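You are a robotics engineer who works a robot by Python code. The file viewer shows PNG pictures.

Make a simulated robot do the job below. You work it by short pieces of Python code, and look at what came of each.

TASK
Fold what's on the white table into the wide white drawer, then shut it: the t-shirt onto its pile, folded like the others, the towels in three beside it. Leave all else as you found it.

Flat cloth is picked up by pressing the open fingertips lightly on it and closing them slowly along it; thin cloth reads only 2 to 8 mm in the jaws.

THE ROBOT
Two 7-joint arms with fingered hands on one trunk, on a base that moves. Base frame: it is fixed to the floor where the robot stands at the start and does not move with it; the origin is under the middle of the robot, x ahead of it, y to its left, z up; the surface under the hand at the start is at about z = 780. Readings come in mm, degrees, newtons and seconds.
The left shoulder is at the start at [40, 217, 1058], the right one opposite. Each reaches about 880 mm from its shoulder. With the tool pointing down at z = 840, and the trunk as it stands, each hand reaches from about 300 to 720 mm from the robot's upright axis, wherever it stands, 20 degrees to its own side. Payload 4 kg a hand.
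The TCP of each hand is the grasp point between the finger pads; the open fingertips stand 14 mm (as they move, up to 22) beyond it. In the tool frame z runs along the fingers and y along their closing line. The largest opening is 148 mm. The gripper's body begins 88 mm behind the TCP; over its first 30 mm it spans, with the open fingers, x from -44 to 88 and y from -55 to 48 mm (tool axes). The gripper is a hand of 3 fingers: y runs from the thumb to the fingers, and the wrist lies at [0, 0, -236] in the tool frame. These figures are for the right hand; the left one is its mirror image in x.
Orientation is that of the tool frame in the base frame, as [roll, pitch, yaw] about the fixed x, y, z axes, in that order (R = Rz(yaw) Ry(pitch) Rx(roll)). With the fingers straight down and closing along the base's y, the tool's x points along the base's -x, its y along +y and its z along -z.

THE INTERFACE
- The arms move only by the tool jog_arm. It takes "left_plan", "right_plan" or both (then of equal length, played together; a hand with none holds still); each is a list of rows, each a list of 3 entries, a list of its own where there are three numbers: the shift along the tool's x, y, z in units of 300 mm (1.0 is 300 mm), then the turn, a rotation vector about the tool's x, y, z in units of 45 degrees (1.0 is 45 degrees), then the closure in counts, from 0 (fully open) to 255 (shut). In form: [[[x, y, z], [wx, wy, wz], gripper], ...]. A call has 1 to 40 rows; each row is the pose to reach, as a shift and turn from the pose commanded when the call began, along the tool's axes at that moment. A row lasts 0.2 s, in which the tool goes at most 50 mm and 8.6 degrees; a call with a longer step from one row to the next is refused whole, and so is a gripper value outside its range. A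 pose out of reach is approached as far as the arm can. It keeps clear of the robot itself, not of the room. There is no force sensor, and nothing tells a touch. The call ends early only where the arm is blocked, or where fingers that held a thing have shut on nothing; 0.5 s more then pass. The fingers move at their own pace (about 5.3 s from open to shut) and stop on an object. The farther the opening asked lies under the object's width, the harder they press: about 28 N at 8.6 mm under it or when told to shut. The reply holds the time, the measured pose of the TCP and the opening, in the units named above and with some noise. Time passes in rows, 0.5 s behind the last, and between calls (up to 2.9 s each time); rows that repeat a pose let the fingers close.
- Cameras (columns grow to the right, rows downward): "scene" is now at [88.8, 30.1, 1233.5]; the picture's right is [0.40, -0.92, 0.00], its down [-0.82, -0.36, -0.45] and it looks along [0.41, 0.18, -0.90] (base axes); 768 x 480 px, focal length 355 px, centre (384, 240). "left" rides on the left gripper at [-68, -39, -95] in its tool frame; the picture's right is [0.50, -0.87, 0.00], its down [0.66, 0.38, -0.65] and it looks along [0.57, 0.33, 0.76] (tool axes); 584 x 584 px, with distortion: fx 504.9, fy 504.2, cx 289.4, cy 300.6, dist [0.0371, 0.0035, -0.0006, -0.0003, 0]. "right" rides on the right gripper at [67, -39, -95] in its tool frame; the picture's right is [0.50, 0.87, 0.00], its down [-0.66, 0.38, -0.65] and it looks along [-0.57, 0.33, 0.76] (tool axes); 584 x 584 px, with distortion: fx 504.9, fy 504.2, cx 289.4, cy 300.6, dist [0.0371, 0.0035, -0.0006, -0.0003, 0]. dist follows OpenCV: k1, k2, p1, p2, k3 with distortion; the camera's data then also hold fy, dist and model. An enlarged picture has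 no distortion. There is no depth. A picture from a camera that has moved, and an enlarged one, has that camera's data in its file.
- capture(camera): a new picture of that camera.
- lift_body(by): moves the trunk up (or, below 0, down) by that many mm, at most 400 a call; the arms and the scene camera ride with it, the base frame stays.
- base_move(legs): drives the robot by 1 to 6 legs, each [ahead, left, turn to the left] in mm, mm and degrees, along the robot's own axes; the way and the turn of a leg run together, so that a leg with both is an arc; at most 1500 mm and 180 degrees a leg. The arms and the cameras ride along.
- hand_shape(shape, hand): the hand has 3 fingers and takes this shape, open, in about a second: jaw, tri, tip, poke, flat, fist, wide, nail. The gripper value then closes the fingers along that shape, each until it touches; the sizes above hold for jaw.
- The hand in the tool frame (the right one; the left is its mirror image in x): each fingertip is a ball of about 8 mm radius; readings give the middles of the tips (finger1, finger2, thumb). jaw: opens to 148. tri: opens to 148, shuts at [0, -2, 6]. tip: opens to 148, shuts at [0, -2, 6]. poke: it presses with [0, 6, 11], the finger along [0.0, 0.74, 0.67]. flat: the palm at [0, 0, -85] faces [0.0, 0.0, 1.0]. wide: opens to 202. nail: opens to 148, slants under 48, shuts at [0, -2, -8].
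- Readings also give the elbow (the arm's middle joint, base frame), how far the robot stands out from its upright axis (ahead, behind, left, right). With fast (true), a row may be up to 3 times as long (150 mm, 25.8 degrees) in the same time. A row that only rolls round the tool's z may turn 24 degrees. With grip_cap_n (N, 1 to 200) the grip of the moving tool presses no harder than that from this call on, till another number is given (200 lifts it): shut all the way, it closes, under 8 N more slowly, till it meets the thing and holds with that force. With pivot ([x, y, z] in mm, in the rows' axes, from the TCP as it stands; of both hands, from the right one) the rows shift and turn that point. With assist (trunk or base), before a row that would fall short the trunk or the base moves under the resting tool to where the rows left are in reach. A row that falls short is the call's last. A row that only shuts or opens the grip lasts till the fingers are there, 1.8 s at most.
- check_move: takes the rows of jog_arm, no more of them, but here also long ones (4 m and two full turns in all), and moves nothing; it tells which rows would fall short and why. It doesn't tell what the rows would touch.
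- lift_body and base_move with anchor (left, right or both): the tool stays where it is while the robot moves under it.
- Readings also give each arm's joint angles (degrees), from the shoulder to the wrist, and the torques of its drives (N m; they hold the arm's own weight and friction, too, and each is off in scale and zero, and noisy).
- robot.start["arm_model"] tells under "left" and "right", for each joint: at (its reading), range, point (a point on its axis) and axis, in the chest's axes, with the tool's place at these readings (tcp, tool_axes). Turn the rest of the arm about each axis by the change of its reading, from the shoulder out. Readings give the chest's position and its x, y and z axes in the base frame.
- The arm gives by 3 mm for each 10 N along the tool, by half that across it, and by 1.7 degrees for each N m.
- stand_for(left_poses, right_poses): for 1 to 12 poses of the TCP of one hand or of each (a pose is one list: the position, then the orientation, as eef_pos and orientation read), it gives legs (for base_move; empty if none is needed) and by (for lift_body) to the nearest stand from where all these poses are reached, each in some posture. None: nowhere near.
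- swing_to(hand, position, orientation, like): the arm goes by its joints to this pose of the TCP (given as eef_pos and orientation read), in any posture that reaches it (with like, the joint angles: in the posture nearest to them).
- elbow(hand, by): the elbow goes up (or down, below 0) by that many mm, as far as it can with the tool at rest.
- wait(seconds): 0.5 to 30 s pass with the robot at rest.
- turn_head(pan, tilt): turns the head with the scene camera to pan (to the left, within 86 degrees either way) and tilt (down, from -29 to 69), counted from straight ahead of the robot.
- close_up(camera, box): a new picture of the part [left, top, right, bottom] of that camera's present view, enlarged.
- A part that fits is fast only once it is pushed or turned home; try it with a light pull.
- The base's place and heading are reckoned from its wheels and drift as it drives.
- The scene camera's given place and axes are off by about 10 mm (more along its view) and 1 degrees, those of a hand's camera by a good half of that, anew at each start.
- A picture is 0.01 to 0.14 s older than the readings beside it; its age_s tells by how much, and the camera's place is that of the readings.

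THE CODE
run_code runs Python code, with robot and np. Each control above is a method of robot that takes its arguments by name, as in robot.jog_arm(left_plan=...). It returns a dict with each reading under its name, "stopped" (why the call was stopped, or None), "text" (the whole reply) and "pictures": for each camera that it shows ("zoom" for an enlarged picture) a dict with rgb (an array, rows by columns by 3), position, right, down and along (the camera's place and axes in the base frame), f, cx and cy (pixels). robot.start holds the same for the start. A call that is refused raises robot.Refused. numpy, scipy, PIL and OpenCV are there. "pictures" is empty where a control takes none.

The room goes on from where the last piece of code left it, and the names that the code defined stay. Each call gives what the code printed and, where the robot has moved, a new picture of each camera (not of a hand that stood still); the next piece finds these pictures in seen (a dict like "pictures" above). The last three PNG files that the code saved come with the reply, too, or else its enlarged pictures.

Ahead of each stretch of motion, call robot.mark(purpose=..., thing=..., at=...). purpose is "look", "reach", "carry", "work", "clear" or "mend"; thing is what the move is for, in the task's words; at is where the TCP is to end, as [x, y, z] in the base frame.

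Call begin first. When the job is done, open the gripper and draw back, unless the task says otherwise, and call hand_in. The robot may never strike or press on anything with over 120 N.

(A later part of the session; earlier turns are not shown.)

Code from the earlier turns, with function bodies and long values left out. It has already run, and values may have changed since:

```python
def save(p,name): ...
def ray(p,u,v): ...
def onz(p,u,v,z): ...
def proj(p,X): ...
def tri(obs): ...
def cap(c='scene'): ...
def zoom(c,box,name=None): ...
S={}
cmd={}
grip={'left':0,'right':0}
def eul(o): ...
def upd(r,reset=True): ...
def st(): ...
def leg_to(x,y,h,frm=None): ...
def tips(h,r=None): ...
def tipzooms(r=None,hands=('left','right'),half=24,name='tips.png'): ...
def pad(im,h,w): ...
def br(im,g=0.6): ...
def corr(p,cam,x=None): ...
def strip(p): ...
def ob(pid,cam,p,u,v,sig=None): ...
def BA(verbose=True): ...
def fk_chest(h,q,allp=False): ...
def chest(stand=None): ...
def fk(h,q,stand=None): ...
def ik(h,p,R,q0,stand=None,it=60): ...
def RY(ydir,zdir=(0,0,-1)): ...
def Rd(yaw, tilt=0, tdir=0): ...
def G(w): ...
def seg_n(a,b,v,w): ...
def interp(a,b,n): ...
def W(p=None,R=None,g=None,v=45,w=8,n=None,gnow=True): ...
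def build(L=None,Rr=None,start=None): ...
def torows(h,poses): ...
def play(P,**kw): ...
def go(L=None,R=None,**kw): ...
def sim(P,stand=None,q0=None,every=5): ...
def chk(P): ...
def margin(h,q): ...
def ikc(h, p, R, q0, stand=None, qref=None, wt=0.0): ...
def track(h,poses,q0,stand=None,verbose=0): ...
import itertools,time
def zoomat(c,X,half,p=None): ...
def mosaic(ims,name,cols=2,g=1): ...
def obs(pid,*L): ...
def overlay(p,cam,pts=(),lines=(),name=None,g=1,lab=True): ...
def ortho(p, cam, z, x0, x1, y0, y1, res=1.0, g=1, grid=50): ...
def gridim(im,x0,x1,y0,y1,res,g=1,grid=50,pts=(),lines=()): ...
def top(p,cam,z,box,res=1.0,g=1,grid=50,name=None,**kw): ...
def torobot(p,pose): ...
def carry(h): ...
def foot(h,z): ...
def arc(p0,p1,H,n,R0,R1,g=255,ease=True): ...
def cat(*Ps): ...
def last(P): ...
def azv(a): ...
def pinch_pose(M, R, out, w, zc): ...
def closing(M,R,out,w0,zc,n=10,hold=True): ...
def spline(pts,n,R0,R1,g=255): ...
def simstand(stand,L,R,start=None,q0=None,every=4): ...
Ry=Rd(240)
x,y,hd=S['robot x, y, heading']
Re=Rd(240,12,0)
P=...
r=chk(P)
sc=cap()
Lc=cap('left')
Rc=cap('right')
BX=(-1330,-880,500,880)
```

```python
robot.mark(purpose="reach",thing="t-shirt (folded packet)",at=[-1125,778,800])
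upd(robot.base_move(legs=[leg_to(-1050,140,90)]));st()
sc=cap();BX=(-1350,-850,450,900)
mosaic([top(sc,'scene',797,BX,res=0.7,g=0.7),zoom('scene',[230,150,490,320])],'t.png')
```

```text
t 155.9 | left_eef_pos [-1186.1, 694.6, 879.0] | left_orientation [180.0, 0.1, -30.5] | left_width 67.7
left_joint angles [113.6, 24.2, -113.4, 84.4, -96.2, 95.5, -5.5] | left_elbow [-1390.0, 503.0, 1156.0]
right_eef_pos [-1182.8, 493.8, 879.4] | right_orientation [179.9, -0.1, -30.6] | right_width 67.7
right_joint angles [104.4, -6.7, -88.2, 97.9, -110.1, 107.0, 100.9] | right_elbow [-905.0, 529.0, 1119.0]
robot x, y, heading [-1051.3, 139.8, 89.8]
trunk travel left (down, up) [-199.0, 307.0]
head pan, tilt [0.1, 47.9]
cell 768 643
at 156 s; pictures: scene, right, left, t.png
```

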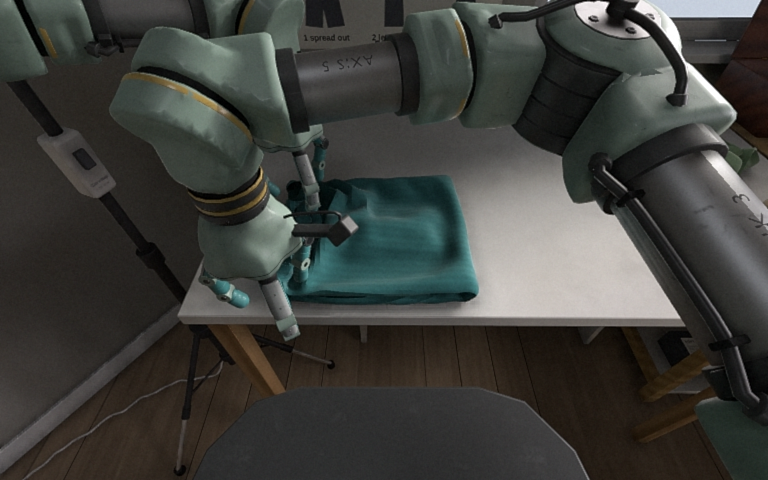

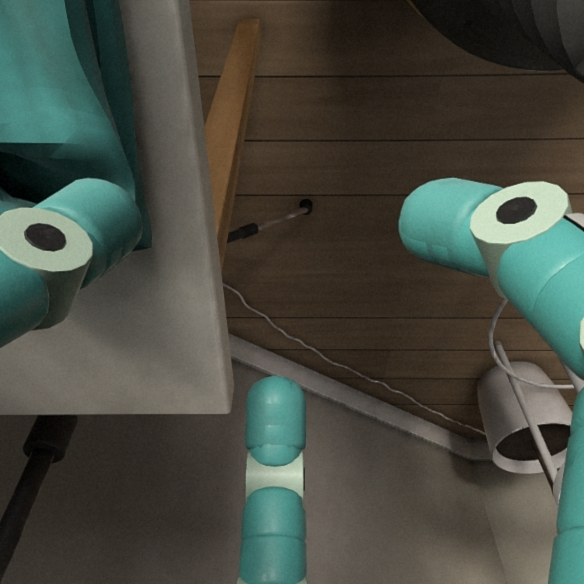

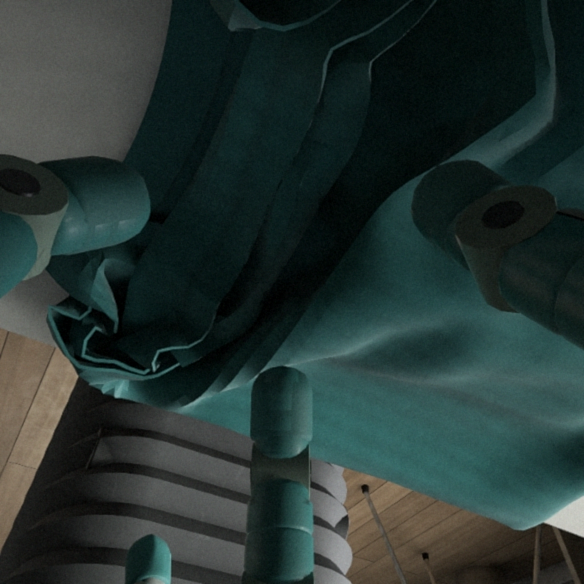

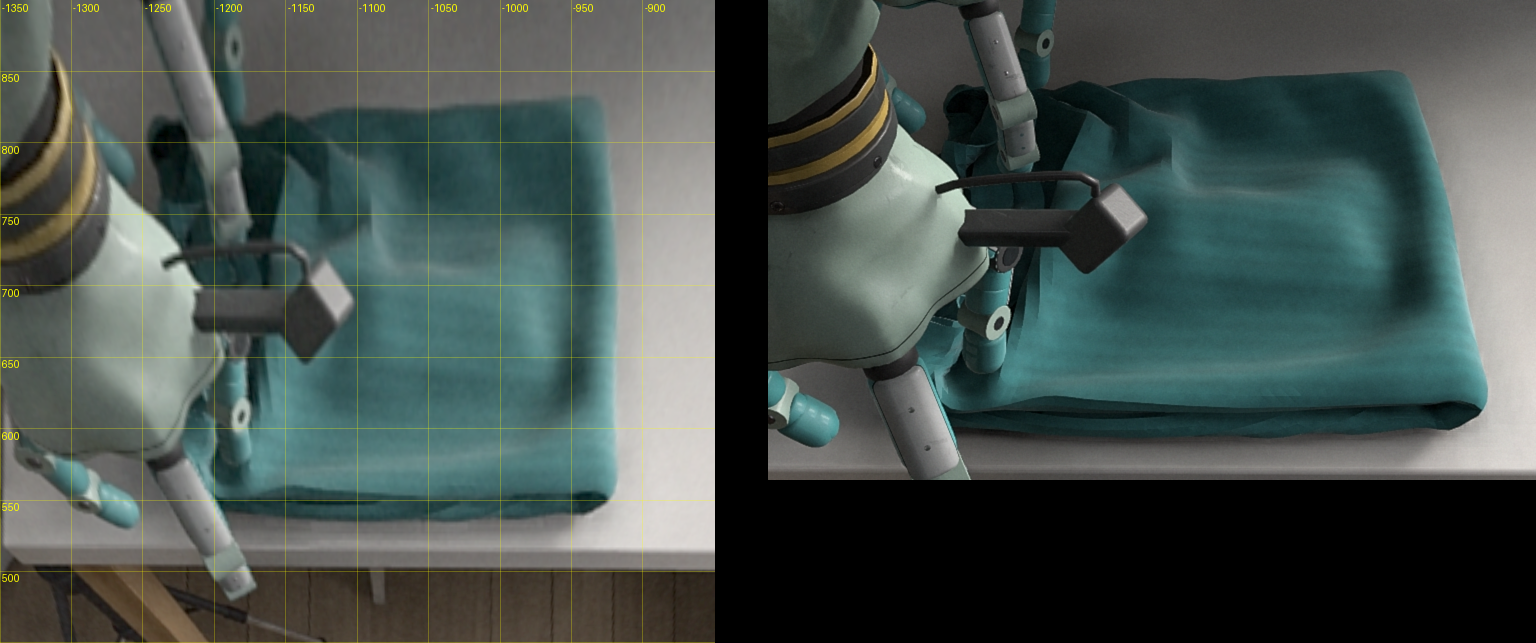

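```python
C0=np.array([-1088,683.]);HL=np.array([-1120,772.]);HR=np.array([-1120,590.]);zp=797.5
def rotpose(Hh,phi):
    s=np.clip((phi-40)/50,0,1);s=s*s*(3-2*s);c=C0+np.array([25*phi/90,-58*s]);a=np.radians(phi)
    return (np.r_[c+np.array([[np.cos(a),-np.sin(a)],[np.sin(a),np.cos(a)]])@(Hh-C0),zp],Rd(240+phi),grip['left'])
robot.mark(purpose="work",thing="t-shirt (turn the packet, collar end to the edge)",at=rotpose(HL,90)[0].tolist())
P=cat(build([W([*HL,845],Ry,v=30),W([*HL,812],v=14),W([*HL,zp],v=5)],[W([*HR,845],Ry,v=30),W([*HR,812],v=14),W([*HR,zp],v=5)]),
      {'left':[rotpose(HL,f) for f in(1.5,4,8,12,16,20)],'right':[rotpose(HR,f) for f in(1.5,4,8,12,16,20)]})
r=chk(P)
if 'every row' in r['text']:
    play(P);print(tips('left'),tips('right'))
    sc=cap();mosaic([top(sc,'scene',797,BX,res=0.7,g=0.7),zoom('scene',[230,150,510,330])],'t.png')
```

```text
every row is in reach
left fingertips at the last pose, as now bent (base frame): [[-1182.0, 741.0, 792.0], [-1111.0, 728.0, 792.0], [-1136.0, 797.0, 792.0]]
right fingertips at the last pose, as now bent (base frame): [[-1049.0, 557.0, 792.0], [-1120.0, 570.0, 792.0], [-1073.0, 626.0, 792.0]]
left: at [-1141.2   755.6   803. ] err [ 1.8 -0.1  5.5] 0.2deg width 67.7 q [102.0, 12.0, -114.0, 62.0, -97.0, 92.0, 8.0]
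right: at [-1081.8   584.4   802.4] err [-1.1 -0.3  4.9] 0.8deg width 66.6 q [99.0, 9.0, -99.0, 99.0, -112.0, 96.0, 70.0]
[[-1179.4   740.8   797.4]
 [-1109.4   729.2   797.2]
 [-1133.7   796.5   796.9]] [[-1050.1   557.7   796.3]
 [-1120.5   570.6   796.7]
 [-1074.1   625.3   797.2]]
cell 768 643
at 160 s; pictures: scene, right, left, t.png
```

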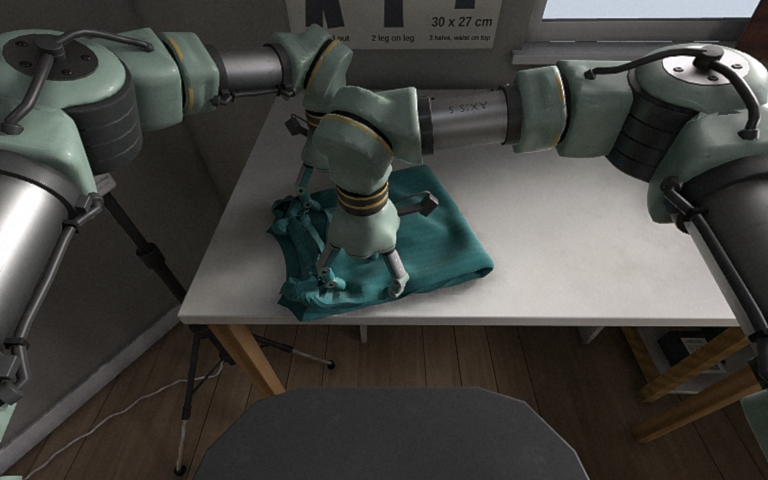

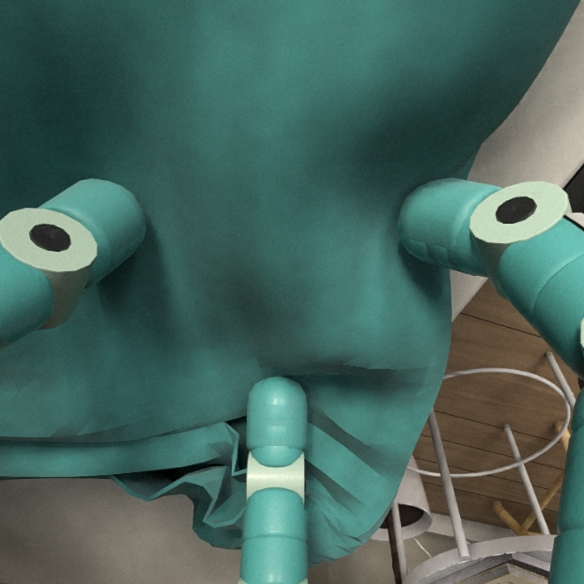

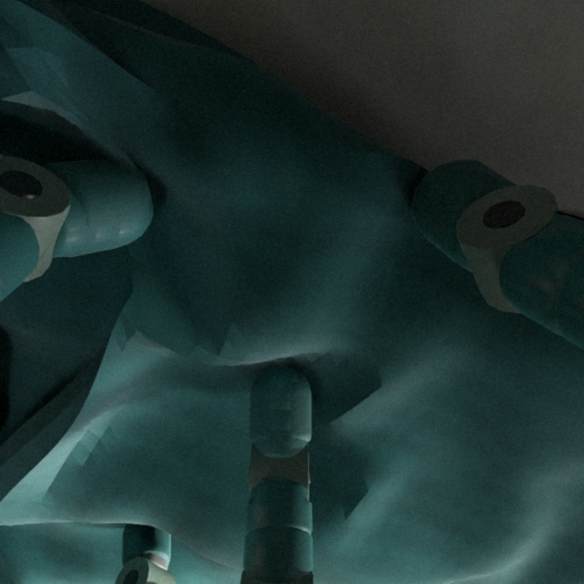

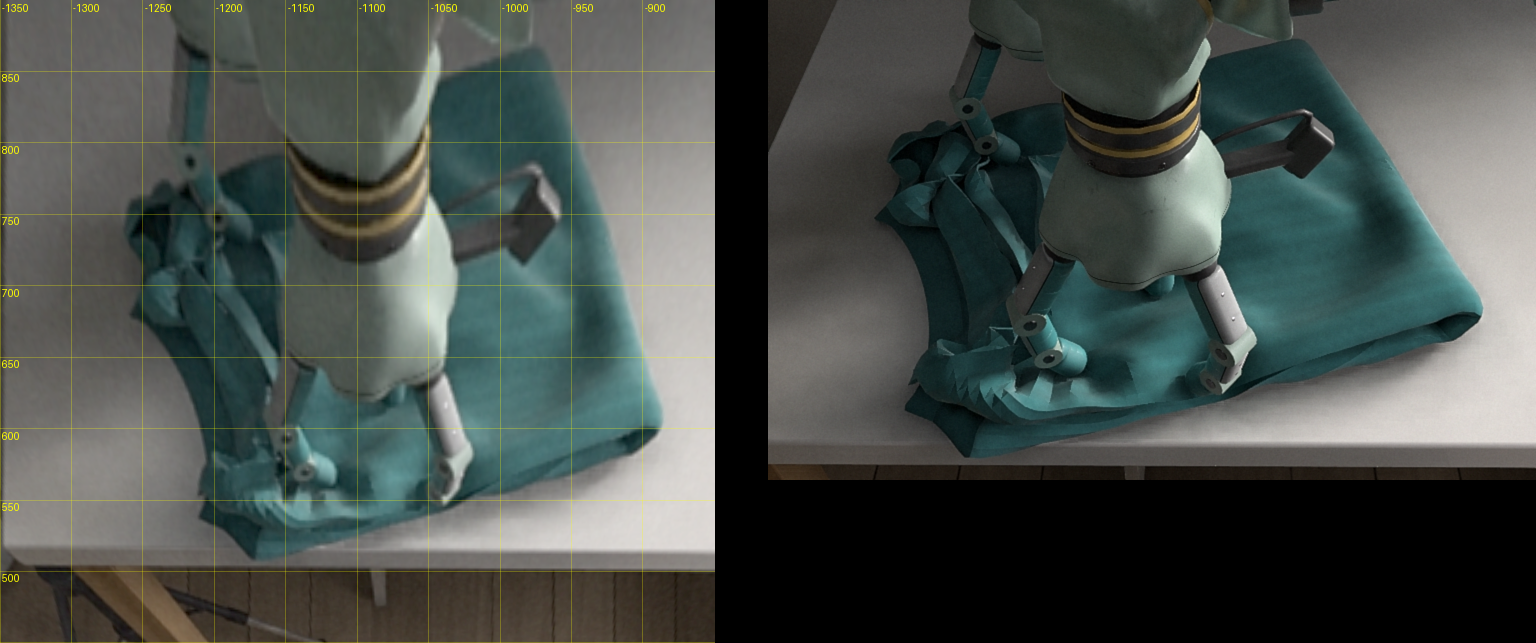

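```python
zp=799
fs=list(np.arange(23,88,4.5))+[89.5,91]
P={'left':[rotpose(HL,f) for f in fs],'right':[rotpose(HR,f) for f in fs]}
r=chk(P)
if 'every row' in r['text']:
    play(P);print(tips('left'),tips('right'))
    sc=cap();BX=(-1300,-800,400,850);mosaic([top(sc,'scene',790,BX,res=0.7,g=0.7),zoom('scene',[230,170,530,370])],'t.png')
```

```text
every row is in reach
left fingertips at the last pose, as now bent (base frame): [[-1150.0, 549.0, 794.0], [-1115.0, 612.0, 794.0], [-1188.0, 611.0, 794.0]]
right fingertips at the last pose, as now bent (base frame): [[-933.0, 616.0, 794.0], [-968.0, 553.0, 793.0], [-1005.0, 614.0, 794.0]]
left: at [-1150.3   591.5   803.1] err [0.9 0.  4.1] 0.3deg width 68.5 q [104.0, 28.0, -107.0, 110.0, -108.0, 91.0, 114.0]
right: at [-969.9  593.3  802.9] err [-0.7 -1.3  3.9] 0.4deg width 67.3 q [105.0, 24.0, -108.0, 108.0, -106.0, 88.0, -7.0]
[[-1149.3   548.5   797.2]
 [-1114.9   612.9   797.2]
 [-1186.5   612.    796.9]] [[ -934.4   614.7   797. ]
 [ -967.9   550.3   796.8]
 [-1006.1   613.8   797.7]]
cell 768 643
at 164 s; pictures: scene, right, left, t.png
```

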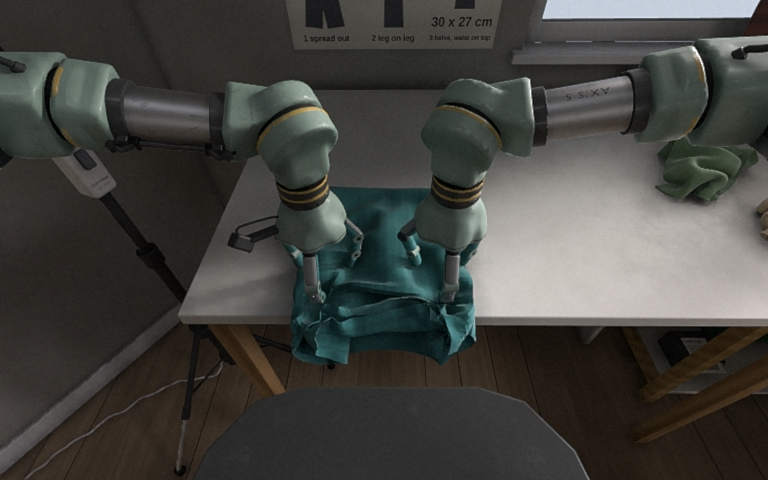

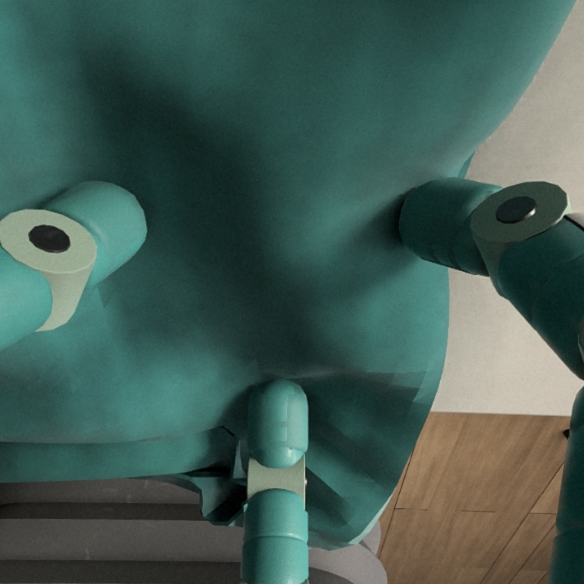

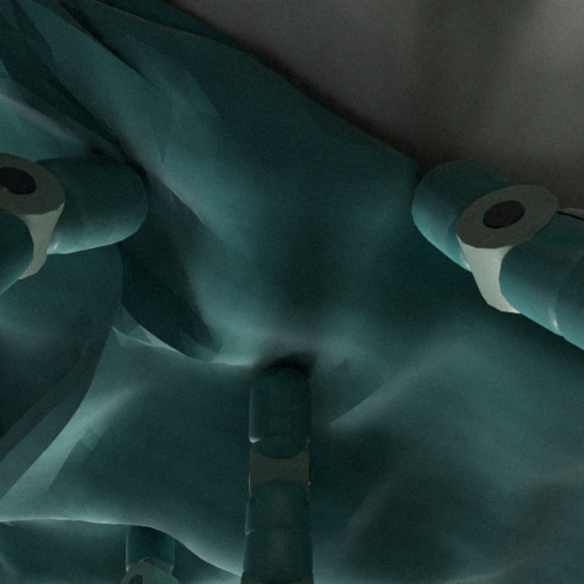

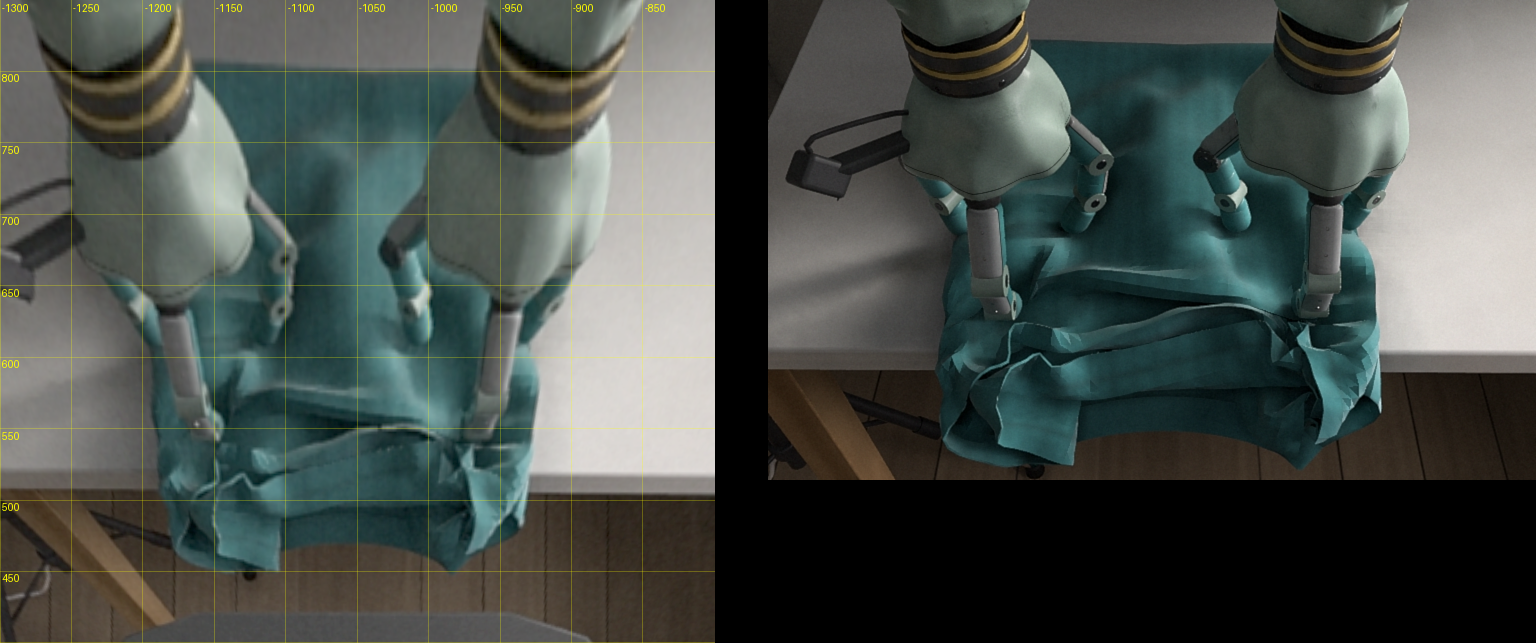

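```python
for stand in[(-1060,-90,90,1030),(-1060,-150,90,1030),(-1060,-150,90,950),(-1060,-200,90,950)]:
  for yawL,yawR in[(330,330),(210,330)]:
    c,C=chest();c2,C2=chest(stand);res=[]
    for h,xx,yw in(('left',-1150,yawL),('right',-972,yawR)):
        s0=(c2+C2@C.T@(cmd[h][0]+[0,0,70]-c)+[0,0,1030-stand[3]],cmd[h][1],0);Rq=Rd(yw,45,90)
        P=build(*([[W([xx,430,800],Rq,v=90,w=16),W([xx,497,785],v=90)],None][::1 if h=='left' else -1]),start={h:s0})
        w,m,Q=track(h,P[h],S[h+'_joint angles'],stand);res.append((w,m,np.round(Q[-2]).astype(int).tolist(),np.round(Q[-1]).astype(int).tolist()))
    print(stand,yawL,yawR,res)
```

```text
(-1060, -90, 90, 1030) 330 330 [(2, 0, [111, 18, -131, 128, -164, 85, 163], [103, 21, -124, 114, -162, 80, 149]), (0, 0, [112, 17, -132, 128, -164, 85, 44], [107, 19, -129, 113, -160, 75, 36])]
(-1060, -90, 90, 1030) 210 330 [(1, 0, [112, 17, -132, 128, -164, 84, 45], [107, 19, -129, 114, -160, 75, 36]), (0, 0, [112, 17, -132, 128, -164, 85, 44], [107, 19, -129, 113, -160, 75, 36])]
(-1060, -150, 90, 1030) 330 330 [(0, 3, [105, 22, -123, 116, -161, 81, 148], [101, 20, -122, 100, -155, 70, 144]), (0, 5, [108, 19, -128, 116, -159, 77, 34], [104, 18, -126, 100, -153, 67, 27])]
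(-1060, -150, 90, 1030) 210 330 [(0, 5, [109, 19, -129, 116, -159, 76, 35], [104, 18, -126, 100, -153, 67, 27]), (0, 5, [108, 19, -128, 116, -159, 77, 34], [104, 18, -126, 100, -153, 67, 27])]
(-1060, -150, 90, 950) 330 330 [(0, 15, [115, 23, -119, 117, -149, 80, 143], [110, 21, -120, 101, -144, 71, 137]), (0, 17, [116, 22, -122, 117, -147, 78, 25], [111, 20, -122, 101, -143, 70, 18])]
(-1060, -150, 90, 950) 210 330 [(0, 17, [118, 22, -124, 117, -147, 76, 27], [112, 20, -122, 101, -143, 69, 19]), (0, 17, [116, 22, -122, 117, -147, 78, 25], [111, 20, -122, 101, -143, 70, 18])]
(-1060, -200, 90, 950) 330 330 [(0, 20, [113, 22, -119, 106, -144, 73, 137], [107, 19, -118, 88, -139, 65, 129]), (0, 20, [113, 22, -120, 105, -144, 73, 18], [108, 18, -119, 88, -138, 65, 9])]
(-1060, -200, 90, 950) 210 330 [(0, 21, [114, 21, -122, 106, -143, 71, 19], [108, 18, -119, 88, -138, 64, 9]), (0, 20, [113, 22, -120, 105, -144, 73, 18], [108, 18, -119, 88, -138, 65, 9])]
at 164 s; pictures: none, as the robot has not moved
```

```python
robot.mark(purpose="clear",thing="t-shirt (folded packet)",at=[-1150,592,870])
go([W(cmd['left'][0]+[0,0,25],v=12),W(cmd['left'][0]+[0,0,72],v=25)],[W(cmd['right'][0]+[0,0,25],v=12),W(cmd['right'][0]+[0,0,72],v=25)])
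robot.mark(purpose="reach",thing="t-shirt (shoulders of the packet)",at=[-1150,400,800])
upd(robot.base_move(legs=[leg_to(-1060,-150,90)]))
upd(robot.lift_body(by=-65))
Rq=Rd(330,45,90)
go([W([-1150,395,800],Rq,g=G(62))],[W([-972,395,800],Rq,g=G(62))]);st()
sc13=cap();L13=cap('left');R13=cap('right');z13=zoomat('scene',[-1060,490,785],50,sc13)
mosaic([z13],'m.png',cols=1,g=0.7)
```

```text
left: at [-1150.6   590.2   871.6] err [ 0.6 -1.3  0.6] 0.2deg width 68.1 q [112.0, 28.0, -104.0, 109.0, -103.0, 97.0, 109.0]
right: at [-968.5  594.4  871.6] err [ 0.7 -0.2  0.6] 0.2deg width 67.0 q [112.0, 25.0, -105.0, 107.0, -101.0, 94.0, -12.0]
left: at [-1150.2   395.    799.3] err [-0.2  0.  -0.7] 0.3deg width 61.8 q [111.0, 26.0, -115.0, 124.0, -156.0, 91.0, 142.0]
right: at [-971.7  395.5  799.6] err [ 0.3  0.5 -0.4] 0.2deg width 63.3 q [112.0, 24.0, -117.0, 124.0, -155.0, 89.0, 24.0]
t 171.9 | left_eef_pos [-1150.2, 395.0, 799.3] | left_orientation [-153.7, -37.6, 50.9] | left_width 61.8
left_joint angles [110.8, 25.8, -114.8, 124.5, -156.0, 90.9, 141.8] | left_elbow [-1409.0, 209.0, 1074.0]
right_eef_pos [-971.7, 395.5, 799.6] | right_orientation [-153.4, -37.6, 50.8] | right_width 63.3
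right_joint angles [112.5, 24.1, -116.9, 124.1, -154.9, 88.7, 24.5] | right_elbow [-717.0, 209.0, 1084.0]
robot x, y, heading [-1059.5, -155.1, 90.0]
trunk travel left (down, up) [-134.0, 372.0]
head pan, tilt [0.1, 47.9]
cell 768 480
at 172 s; pictures: scene, right, left, m.png
```

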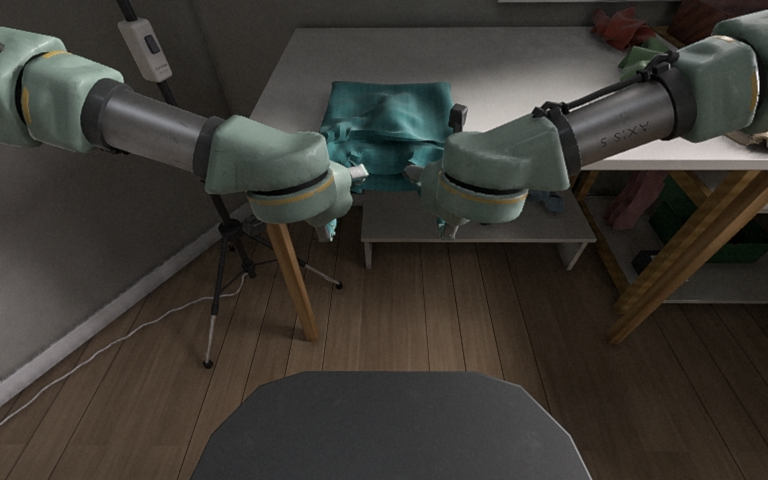

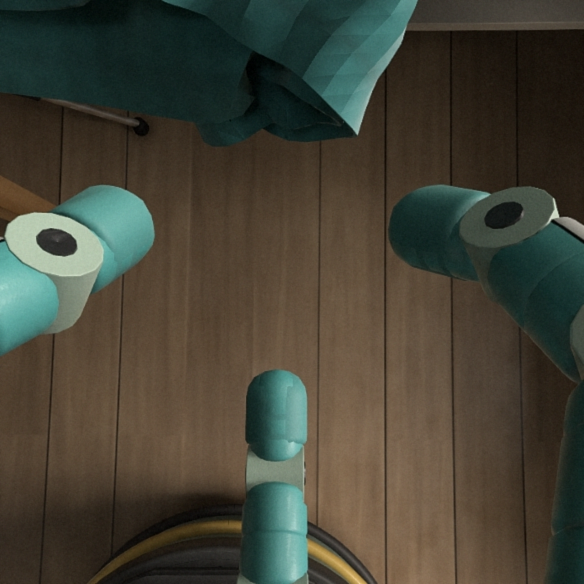

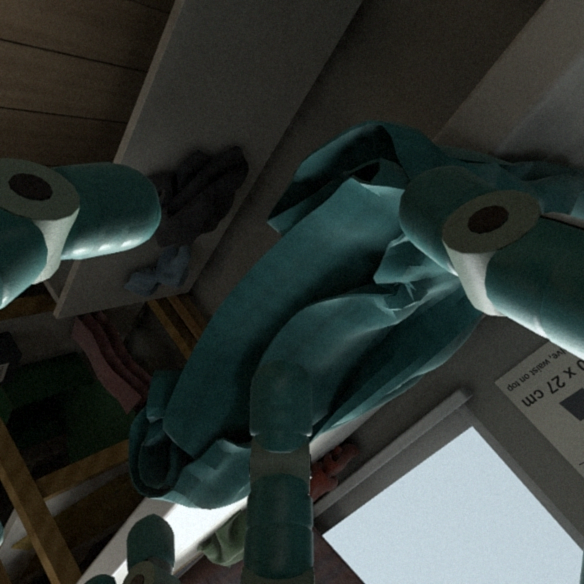

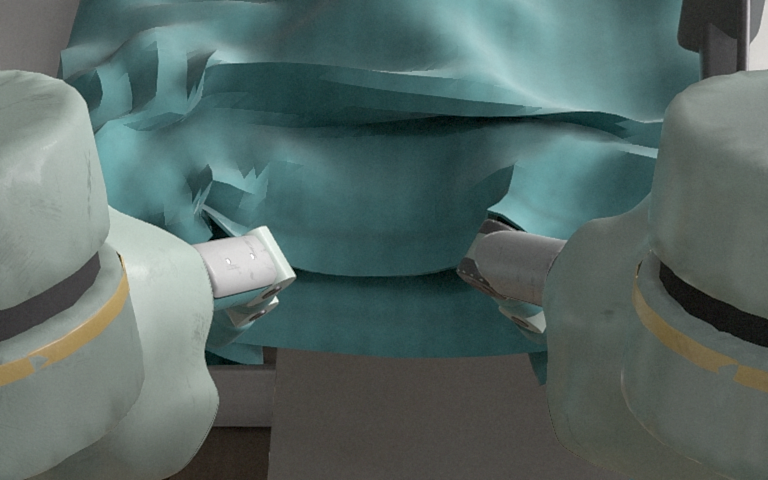

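```python
za=zoom('right',[170,0,430,200]);zb=zoom('left',[90,330,310,550]);zc=zoom('left',[240,90,480,330]);zd=zoom('scene',[300,70,500,210])
mosaic([za,zb,zc,zd],'m.png',g=0.5)
s=corr(sc13,'scene')
print('table edge',onz(s,640,159,780),onz(s,260,106,780),'fold',onz(s,333,83,797),onz(s,450,83,797))
```

```text
cell 768 584
table edge [-594.4  517.8  780. ] [-1346.8   726.4   780. ] fold [-1187.5   802.1   797. ] [-912.5  798.   797. ]
at 172 s; pictures: m.png
```

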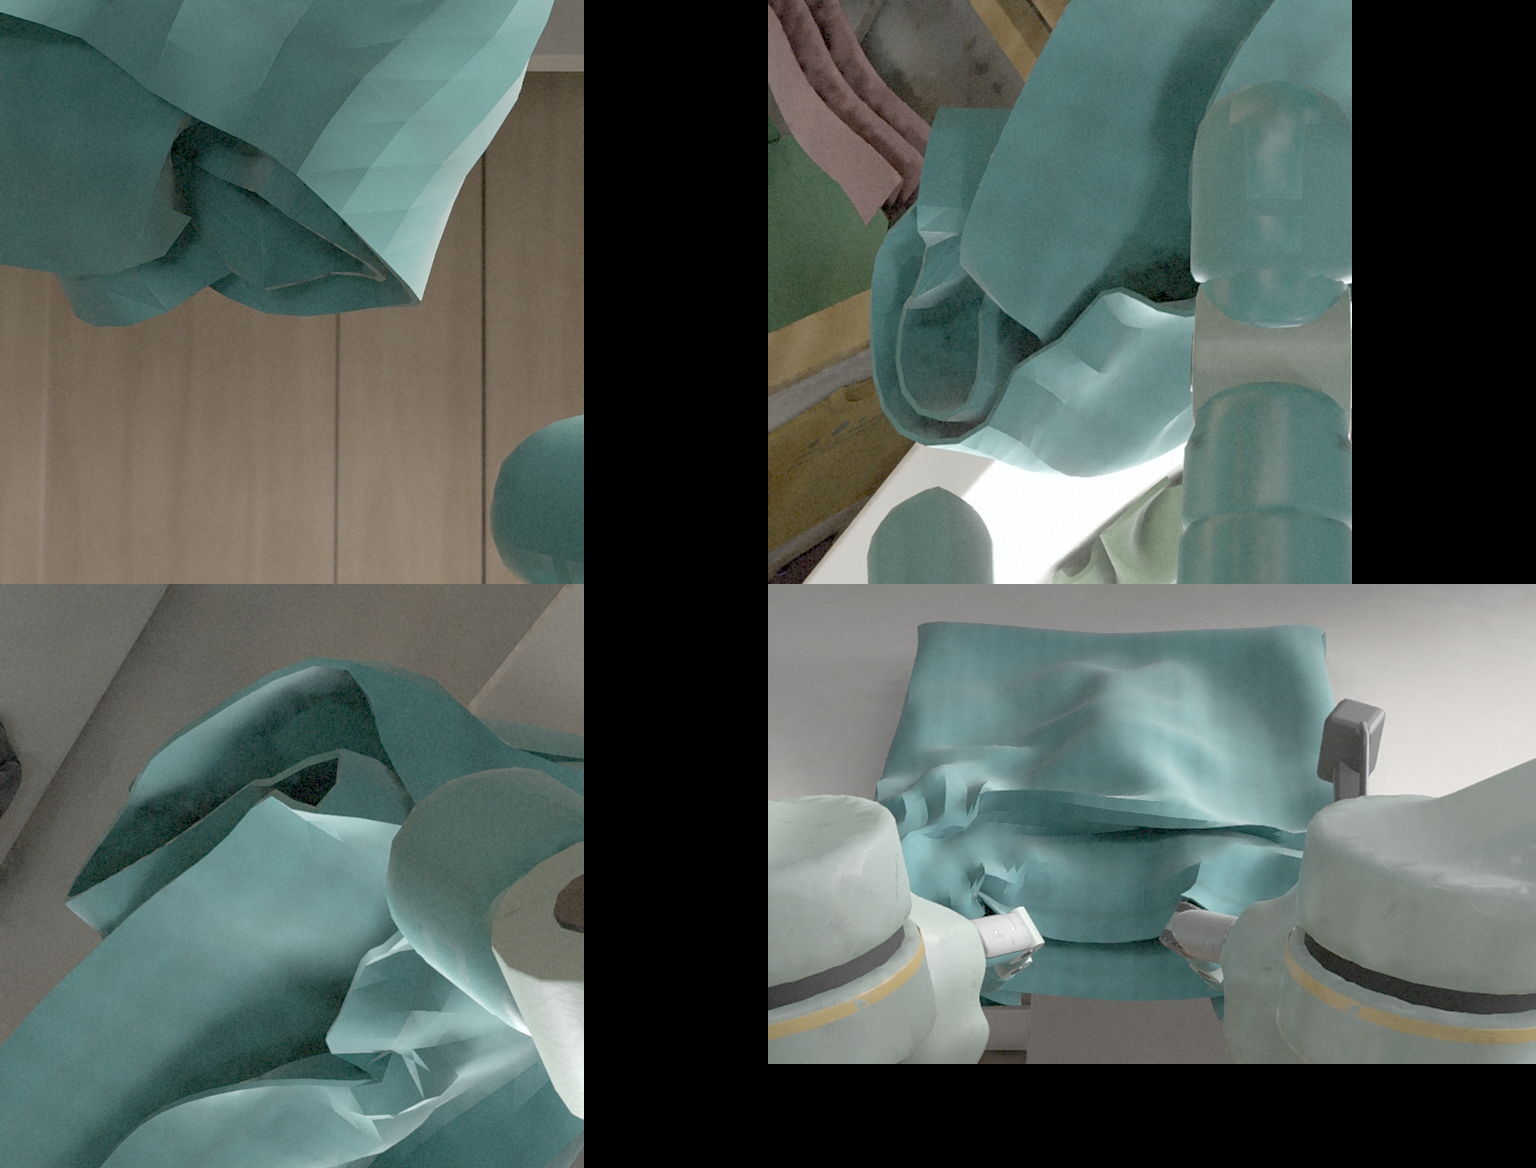

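```python
A_=corr(za,'right');B_=corr(zb,'left');C_=corr(zc,'left');D_=corr(zd,'scene');Z_=corr(z13,'scene')
print(tri([(A_,420,300),(B_,167,443)]),tri([(A_,380,275),(B_,175,420)]))
print(tri([(A_,190,215),(B_,272,340)]),tri([(A_,165,255),(B_,194,262)]),tri([(A_,75,318),(B_,172,108)]),tri([(A_,75,318),(Z_,540,385)]),tri([(B_,172,108),(Z_,540,385)]))
def epi(p1,uv,p2,zs):
    return [(z,onz(p1,*uv,z).round().tolist(),proj(p2,onz(p1,*uv,z)).round().tolist()) for z in zs]
Lc=corr(L13,'left')
for uv in[(380,356),(380,275),(262,360)]:
    print(uv,epi(Z_,uv,Lc,[700,720,740,760,780]))
```

```text
(array([-951.7,  448.9,  787.4]), [2.6, 2.6]) (array([-955.9,  451.9,  785.1]), [1.5, 1.5])
(array([-980.8,  462.2,  784.8]), [4.0, 4.0]) (array([-983.4,  460.7,  765. ]), [1.2, 1.2]) (array([-1001.4,   462.9,   738.4]), [0.2, 0.2]) (array([-1001.4,   463.5,   736.9]), [0.3, 0.3]) (array([-1001.3,   462.5,   738.1]), [0.4, 0.4])
(380, 356) [(700, [-1063.0, 524.0, 700.0], [243.0, 232.0]), (720, [-1063.0, 501.0, 720.0], [235.0, 261.0]), (740, [-1062.0, 477.0, 740.0], [224.0, 295.0]), (760, [-1062.0, 453.0, 760.0], [211.0, 337.0]), (780, [-1062.0, 430.0, 780.0], [196.0, 388.0])]
(380, 275) [(700, [-1063.0, 580.0, 700.0], [299.0, 226.0]), (720, [-1063.0, 554.0, 720.0], [293.0, 251.0]), (740, [-1062.0, 528.0, 740.0], [287.0, 280.0]), (760, [-1062.0, 502.0, 760.0], [279.0, 315.0]), (780, [-1062.0, 476.0, 780.0], [269.0, 357.0])]
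(262, 360) [(700, [-1113.0, 522.0, 700.0], [283.0, 165.0]), (720, [-1110.0, 499.0, 720.0], [275.0, 194.0]), (740, [-1108.0, 475.0, 740.0], [265.0, 229.0]), (760, [-1106.0, 451.0, 760.0], [253.0, 272.0]), (780, [-1104.0, 428.0, 780.0], [239.0, 325.0])]
at 172 s; pictures: none, as the robot has not moved
```

```python
Rs=Rd(330,54,90)
def lowtip_pose(T,R,w,lowaz=270):
    z=R.as_matrix()[:,2];e=azv(lowaz);e=e-z*(e@z);e/=np.linalg.norm(e);r=(w+17)/2
    return np.array(T,float)-e*r-6*z
XS={'left':-1148,'right':-968};w1=126
pl={h:[W(lowtip_pose([XS[h],400,724],Rs,w1),Rs,g=G(w1),v=20,n=12),W(lowtip_pose([XS[h],484,722],Rs,w1),v=16),W(lowtip_pose([XS[h],500,742],Rs,w1),v=8),W(lowtip_pose([XS[h],501,768],Rs,w1),v=8)] for h in XS}
P=build(pl['left'],pl['right']);sim(P,every=8);r=chk(P)
if 'every row' in r['text']:
    robot.mark(purpose="reach",thing="t-shirt (shoulders of the packet)",at=P['left'][-1][0].tolist())
    play(P);print(tips('left'),tips('right'))
    zoom('scene',[280,70,520,220],'z1.png')
```

```text
left 0 [-1149.8   398.5   798.8] [110, 26, -116, 124, -157, 90, 142] err 0 0 elbow [-1407.   210.  1071.]
left 8 [-1148.5   426.6   789. ] [113, 21, -125, 121, -164, 84, 153] err 0 0 elbow [-1384.   215.  1084.]
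left 16 [-1148.    507.2   783.7] [117, 13, -139, 104, -157, 61, 165] err 0 0 elbow [-1334.   219.  1106.]
left 24 [-1148.    537.9   822.9] [120, 12, -139, 96, -146, 53, 159] err 0 0 elbow [-1327.   210.  1127.]
left 25 [-1148.    538.2   829.4] [121, 12, -139, 96, -145, 53, 159] err 0 0 elbow [-1327.   208.  1131.]
left worst 0.2 min margin 0
right 0 [-971.7  398.5  798.8] [112, 23, -118, 123, -156, 88, 25] err 0 0 elbow [-718.  211. 1080.]
right 8 [-969.   426.6  789. ] [113, 21, -125, 120, -164, 84, 33] err 0 0 elbow [-733.  216. 1083.]
right 16 [-968.   507.2  783.7] [113, 16, -132, 103, -158, 67, 37] err 0 0 elbow [-760.  223. 1083.]
right 24 [-968.   537.9  822.9] [115, 16, -129, 96, -149, 62, 28] err 0 0 elbow [-760.  218. 1096.]
right 25 [-968.   538.2  829.4] [115, 16, -129, 96, -148, 62, 28] err 0 0 elbow [-760.  216. 1100.]
right worst 0.2 min margin 0
every row is in reach
left fingertips at the last pose, as now bent (base frame): [[-1149.0, 520.0, 793.0], [-1115.0, 555.0, 841.0], [-1183.0, 555.0, 841.0]]
right fingertips at the last pose, as now bent (base frame): [[-934.0, 555.0, 842.0], [-968.0, 520.0, 794.0], [-1002.0, 554.0, 842.0]]
left: at [-1148.9   538.8   828.5] err [-0.9  0.6 -0.9] 0.2deg width 125.1 q [112.0, 20.0, -122.0, 97.0, -151.0, 68.0, 141.0]
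right: at [-967.8  538.4  829.1] err [ 0.2  0.2 -0.3] 0.2deg width 124.0 q [118.0, 16.0, -132.0, 97.0, -147.0, 60.0, 31.0]
[[-1148.5   501.2   767.4]
 [-1087.5   564.6   852.8]
 [-1210.5   564.6   852.7]] [[ -907.    565.1   853.9]
 [ -968.2   502.9   768.5]
 [-1029.2   563.9   854.4]]
at 178 s; pictures: scene, right, left, z1.png
```

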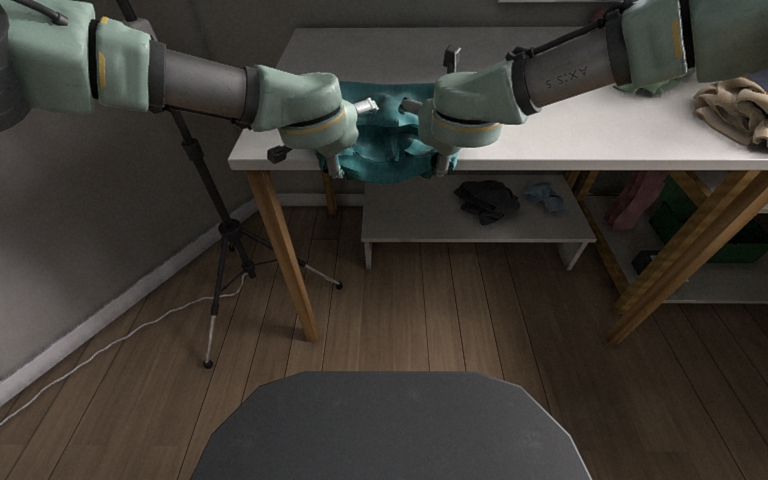

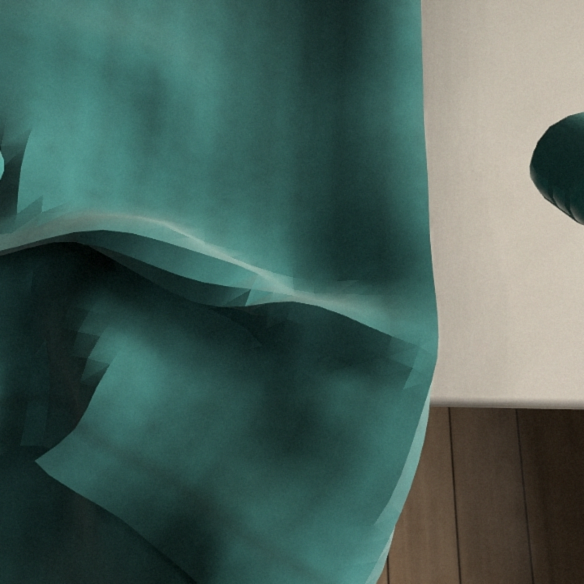

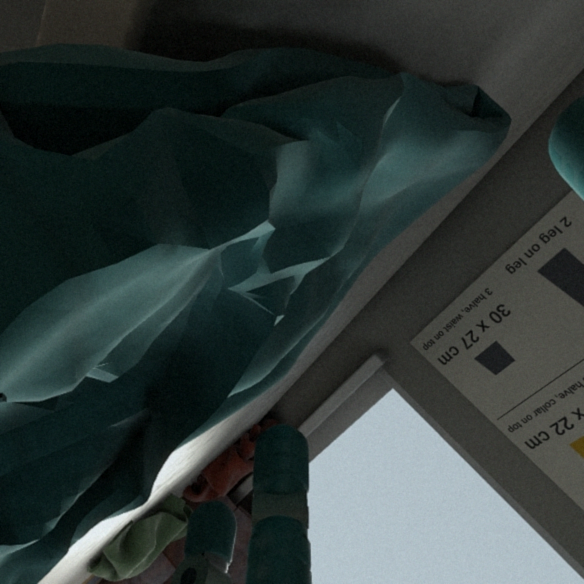

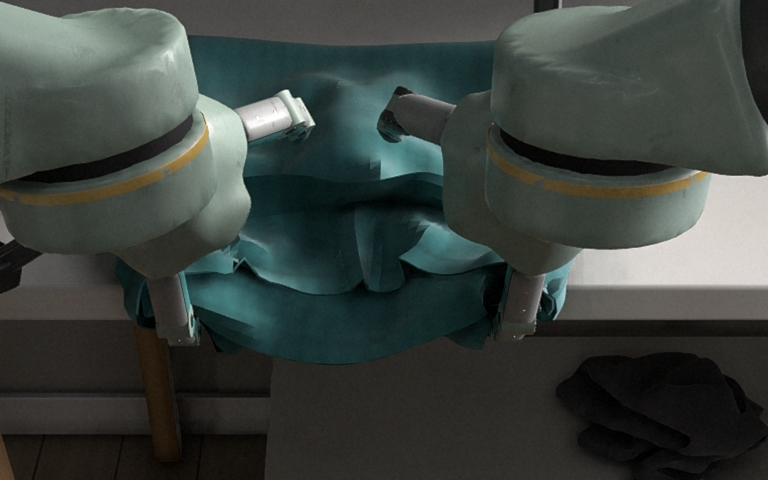

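```python
n=26;P={h:[] for h in XS}
for h in XS:
    for k in range(1,n+1):
        w=w1*(1-k/n);P[h].append((lowtip_pose([XS[h],501,768+15*min(1,k/n*1.3)],Rs,max(w,4)),Rs,G(w)))
    P[h]+=[P[h][-1]]*3
r=chk(P)
if 'every row' in r['text']:
    play(P,grip_cap_n=16);print(tips('left'),tips('right'),S['left_fingertips'],S['right_fingertips'])
    zoom('scene',[280,70,520,220],'z1.png')
```

```text
every row is in reach
left fingertips at the last pose, as now bent (base frame): [[-1149.0, 466.0, 733.0], [-1087.0, 528.0, 819.0], [-1210.0, 529.0, 820.0]]
right fingertips at the last pose, as now bent (base frame): [[-908.0, 528.0, 820.0], [-969.0, 466.0, 734.0], [-1030.0, 528.0, 820.0]]
left: at [-1149.1   502.7   795.1] err [-1.1  0.4  0.1] 0.1deg width 18.9 q [110.0, 21.0, -123.0, 106.0, -160.0, 74.0, 147.0]
right: at [-967.3  502.9  795.4] err [0.7 0.6 0.4] 0.2deg width 17.0 q [116.0, 16.0, -134.0, 106.0, -157.0, 66.0, 39.0]
[[-1149.6   498.1   780.7]
 [-1142.4   509.9   799.5]
 [-1161.6   510.1   798.2]] [[-965.8  507.2  800.2]
 [-966.2  498.5  782.7]
 [-976.6  508.9  798. ]] [[-12.7, 6.7, 4.8], [10.1, 1.9, 3.3], [-0.3, -14.3, 4.1]] [[6.3, -1.9, 0.6], [-10.6, 7.4, 3.9], [0.2, -10.9, 3.4]]
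at 185 s; pictures: scene, right, left, z1.png
```

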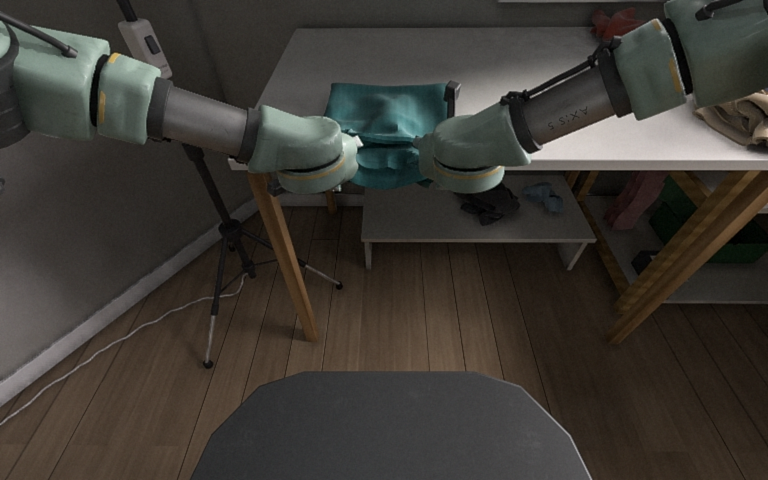

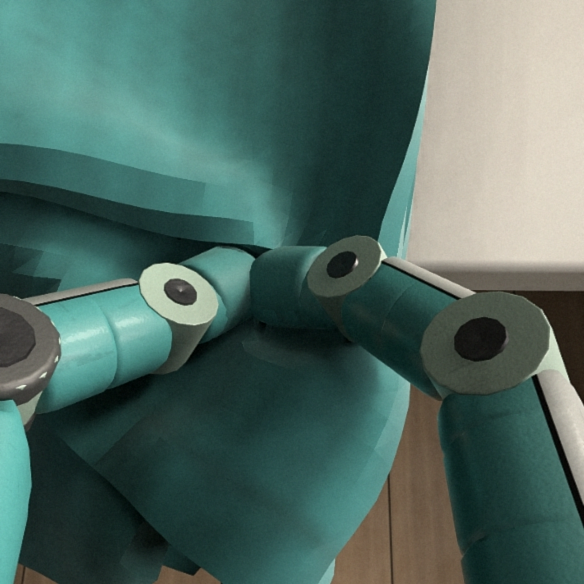

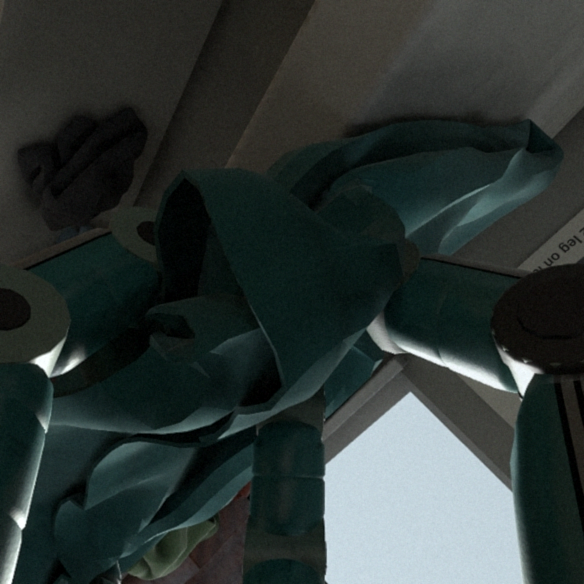

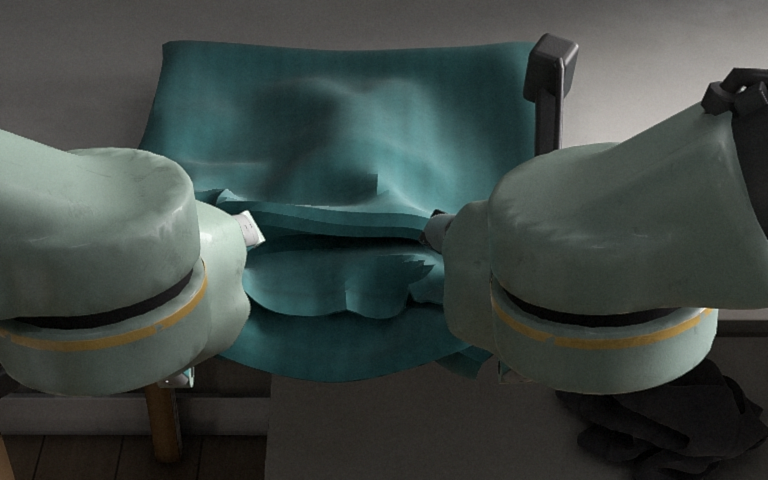

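```python
def Rt(yaw,tx,ty):
    # fingers lean by tx toward +x and ty toward +y
    return Rd(yaw,np.hypot(tx,ty),np.degrees(np.arctan2(ty,tx)))
def segdist(a0,a1,b0,b1):
    t=np.linspace(0,1,9)[:,None];A=a0+(a1-a0)*t;B=b0+(b1-b0)*t
    return np.linalg.norm(A[:,None]-B[None],axis=2).min()
def armgap(qL,qR,stand):
    tl,_,PL_=fk('left',qL,stand);tr,_,PR_=fk('right',qR,stand)
    sl=[(PL_[3],PL_[5]),(PL_[5],PL_[5]+(tl-PL_[5])*0.6)];sr=[(PR_[3],PR_[5]),(PR_[5],PR_[5]+(tr-PR_[5])*0.6)]
    return min(segdist(*a,*b) for a in sl for b in sr)
res=[];t0=time.time()
qL0=[110,15,-110,70,-95,95,0];qR0=[105,0,-95,100,-110,105,95]
for Y,hd,z,txl,txr,tyr in itertools.product((-20,40,100),(-10,0,10),(1010,1070),(15,24),(0,10),(10,20)):
    stand=(-415,Y,hd,z);o={}
    for h,xx,tx,ty,q0 in(('left',250,txl,(0,8),qL0),('right',70,txr,(tyr,10),qR0)):
        ps=[(np.array([xx,y,zz]),Rt(150,tx,ty[0]+(ty[1]-ty[0])*s)) for s,y,zz in((0,275,960),(.5,130,800),(1,-30,660))]
        o[h]=track(h,ps,q0,stand)
    if max(o['left'][0],o['right'][0])<3:
        g=min(armgap(a,b,stand) for a,b in zip(o['left'][2],o['right'][2]))
        res.append((min(o['left'][1],o['right'][1]),round(g),stand,txl,txr,tyr,o['left'][1],o['right'][1]))
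print(time.time()-t0,len(res))
for r_ in sorted(res,reverse=True)[:25]:print(r_)
```

```text
5.777483940124512 10
(9, 101, (-415, 100, -10, 1010), 24, 10, 20, 12, 9)
(6, 93, (-415, 40, 0, 1010), 24, 10, 20, 6, 11)
(6, 66, (-415, 40, 0, 1010), 24, 0, 20, 6, 8)
(5, 71, (-415, 100, -10, 1010), 24, 0, 20, 12, 5)
(3, 93, (-415, 40, 0, 1010), 24, 10, 10, 6, 3)
(3, 86, (-415, 100, -10, 1070), 24, 10, 20, 3, 10)
(3, 86, (-415, 100, -10, 1070), 24, 10, 10, 3, 3)
(3, 59, (-415, 100, -10, 1070), 24, 0, 20, 3, 7)
(2, 101, (-415, 100, -10, 1010), 24, 10, 10, 12, 2)
(0, 96, (-415, -20, 0, 1070), 24, 10, 20, 15, 0)
at 185 s; pictures: none, as the robot has not moved
```

```python
def trylay(stand,pts,tx,tys):
    o={}
    for h,xx,q0 in(('left',250,qL0),('right',70,qR0)):
        ps=[(np.array([xx,y,zz]),Rt(150,tx,ty)) for (y,zz),ty in zip(pts,tys)]
        o[h]=track(h,ps,q0,stand)
    g=min(armgap(a,b,stand) for a,b in zip(o['left'][2],o['right'][2]))
    return max(o['left'][0],o['right'][0]),o['left'][1],o['right'][1],round(g)
res=[]
for Y,hd,z,tx in itertools.product((0,40,80,120,160),(-15,-5,5),(1000,1050),(15,22,28)):
    stand=(-415,Y,hd,z);e=trylay(stand,[(275,960),(130,800),(-30,660)],tx,(15,10,5))
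    if e[0]<3:res.append((min(e[1:3]),e,stand,tx))
for r_ in sorted(res,reverse=True)[:10]:print('one',r_)
for pts,Ys,zs,tys in[([(275,960),(130,800)],(100,140,180),(1050,1100),(5,10)),([(130,800),(-30,660)],(-80,-40,0),(950,1000,1050),(10,20))]:
    res=[]
    for Y,z,tx in itertools.product(Ys,zs,(12,18)):
        stand=(-415,Y,0,z);e=trylay(stand,pts,tx,tys)
        if e[0]<3:res.append((min(e[1:3]),e,stand,tx))
    for r_ in sorted(res,reverse=True)[:5]:print('two',r_)
```

```text
one (12, (0, 12, 13, 132), (-415, 160, -15, 1000), 28)
one (9, (0, 12, 9, 113), (-415, 80, -5, 1000), 28)
one (9, (0, 9, 10, 106), (-415, 80, -5, 1000), 22)
one (8, (0, 8, 8, 73), (-415, 0, 5, 1000), 22)
one (7, (0, 21, 7, 127), (-415, 120, -15, 1000), 28)
one (7, (0, 18, 7, 135), (-415, 120, -15, 1050), 28)
one (7, (0, 12, 7, 83), (-415, 0, 5, 1000), 28)
one (7, (0, 7, 10, 137), (-415, 160, -15, 1050), 28)
one (6, (0, 19, 6, 124), (-415, 120, -15, 1000), 22)
one (6, (0, 16, 6, 132), (-415, 120, -15, 1050), 22)
two (16, (0, 16, 19, 108), (-415, 140, 0, 1050), 18)
two (15, (0, 15, 19, 116), (-415, 140, 0, 1100), 18)
two (13, (0, 23, 13, 102), (-415, 100, 0, 1050), 18)
two (13, (0, 22, 13, 110), (-415, 100, 0, 1100), 18)
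two (12, (0, 19, 12, 88), (-415, 100, 0, 1050), 12)
two (11, (0, 11, 17, 114), (-415, -40, 0, 950), 18)
two (10, (0, 18, 10, 107), (-415, -80, 0, 950), 18)
two (10, (0, 17, 10, 114), (-415, -80, 0, 1000), 18)
two (10, (0, 14, 10, 119), (-415, -80, 0, 1050), 18)
two (10, (0, 14, 10, 95), (-415, -80, 0, 950), 12)
at 185 s; pictures: none, as the robot has not moved
```

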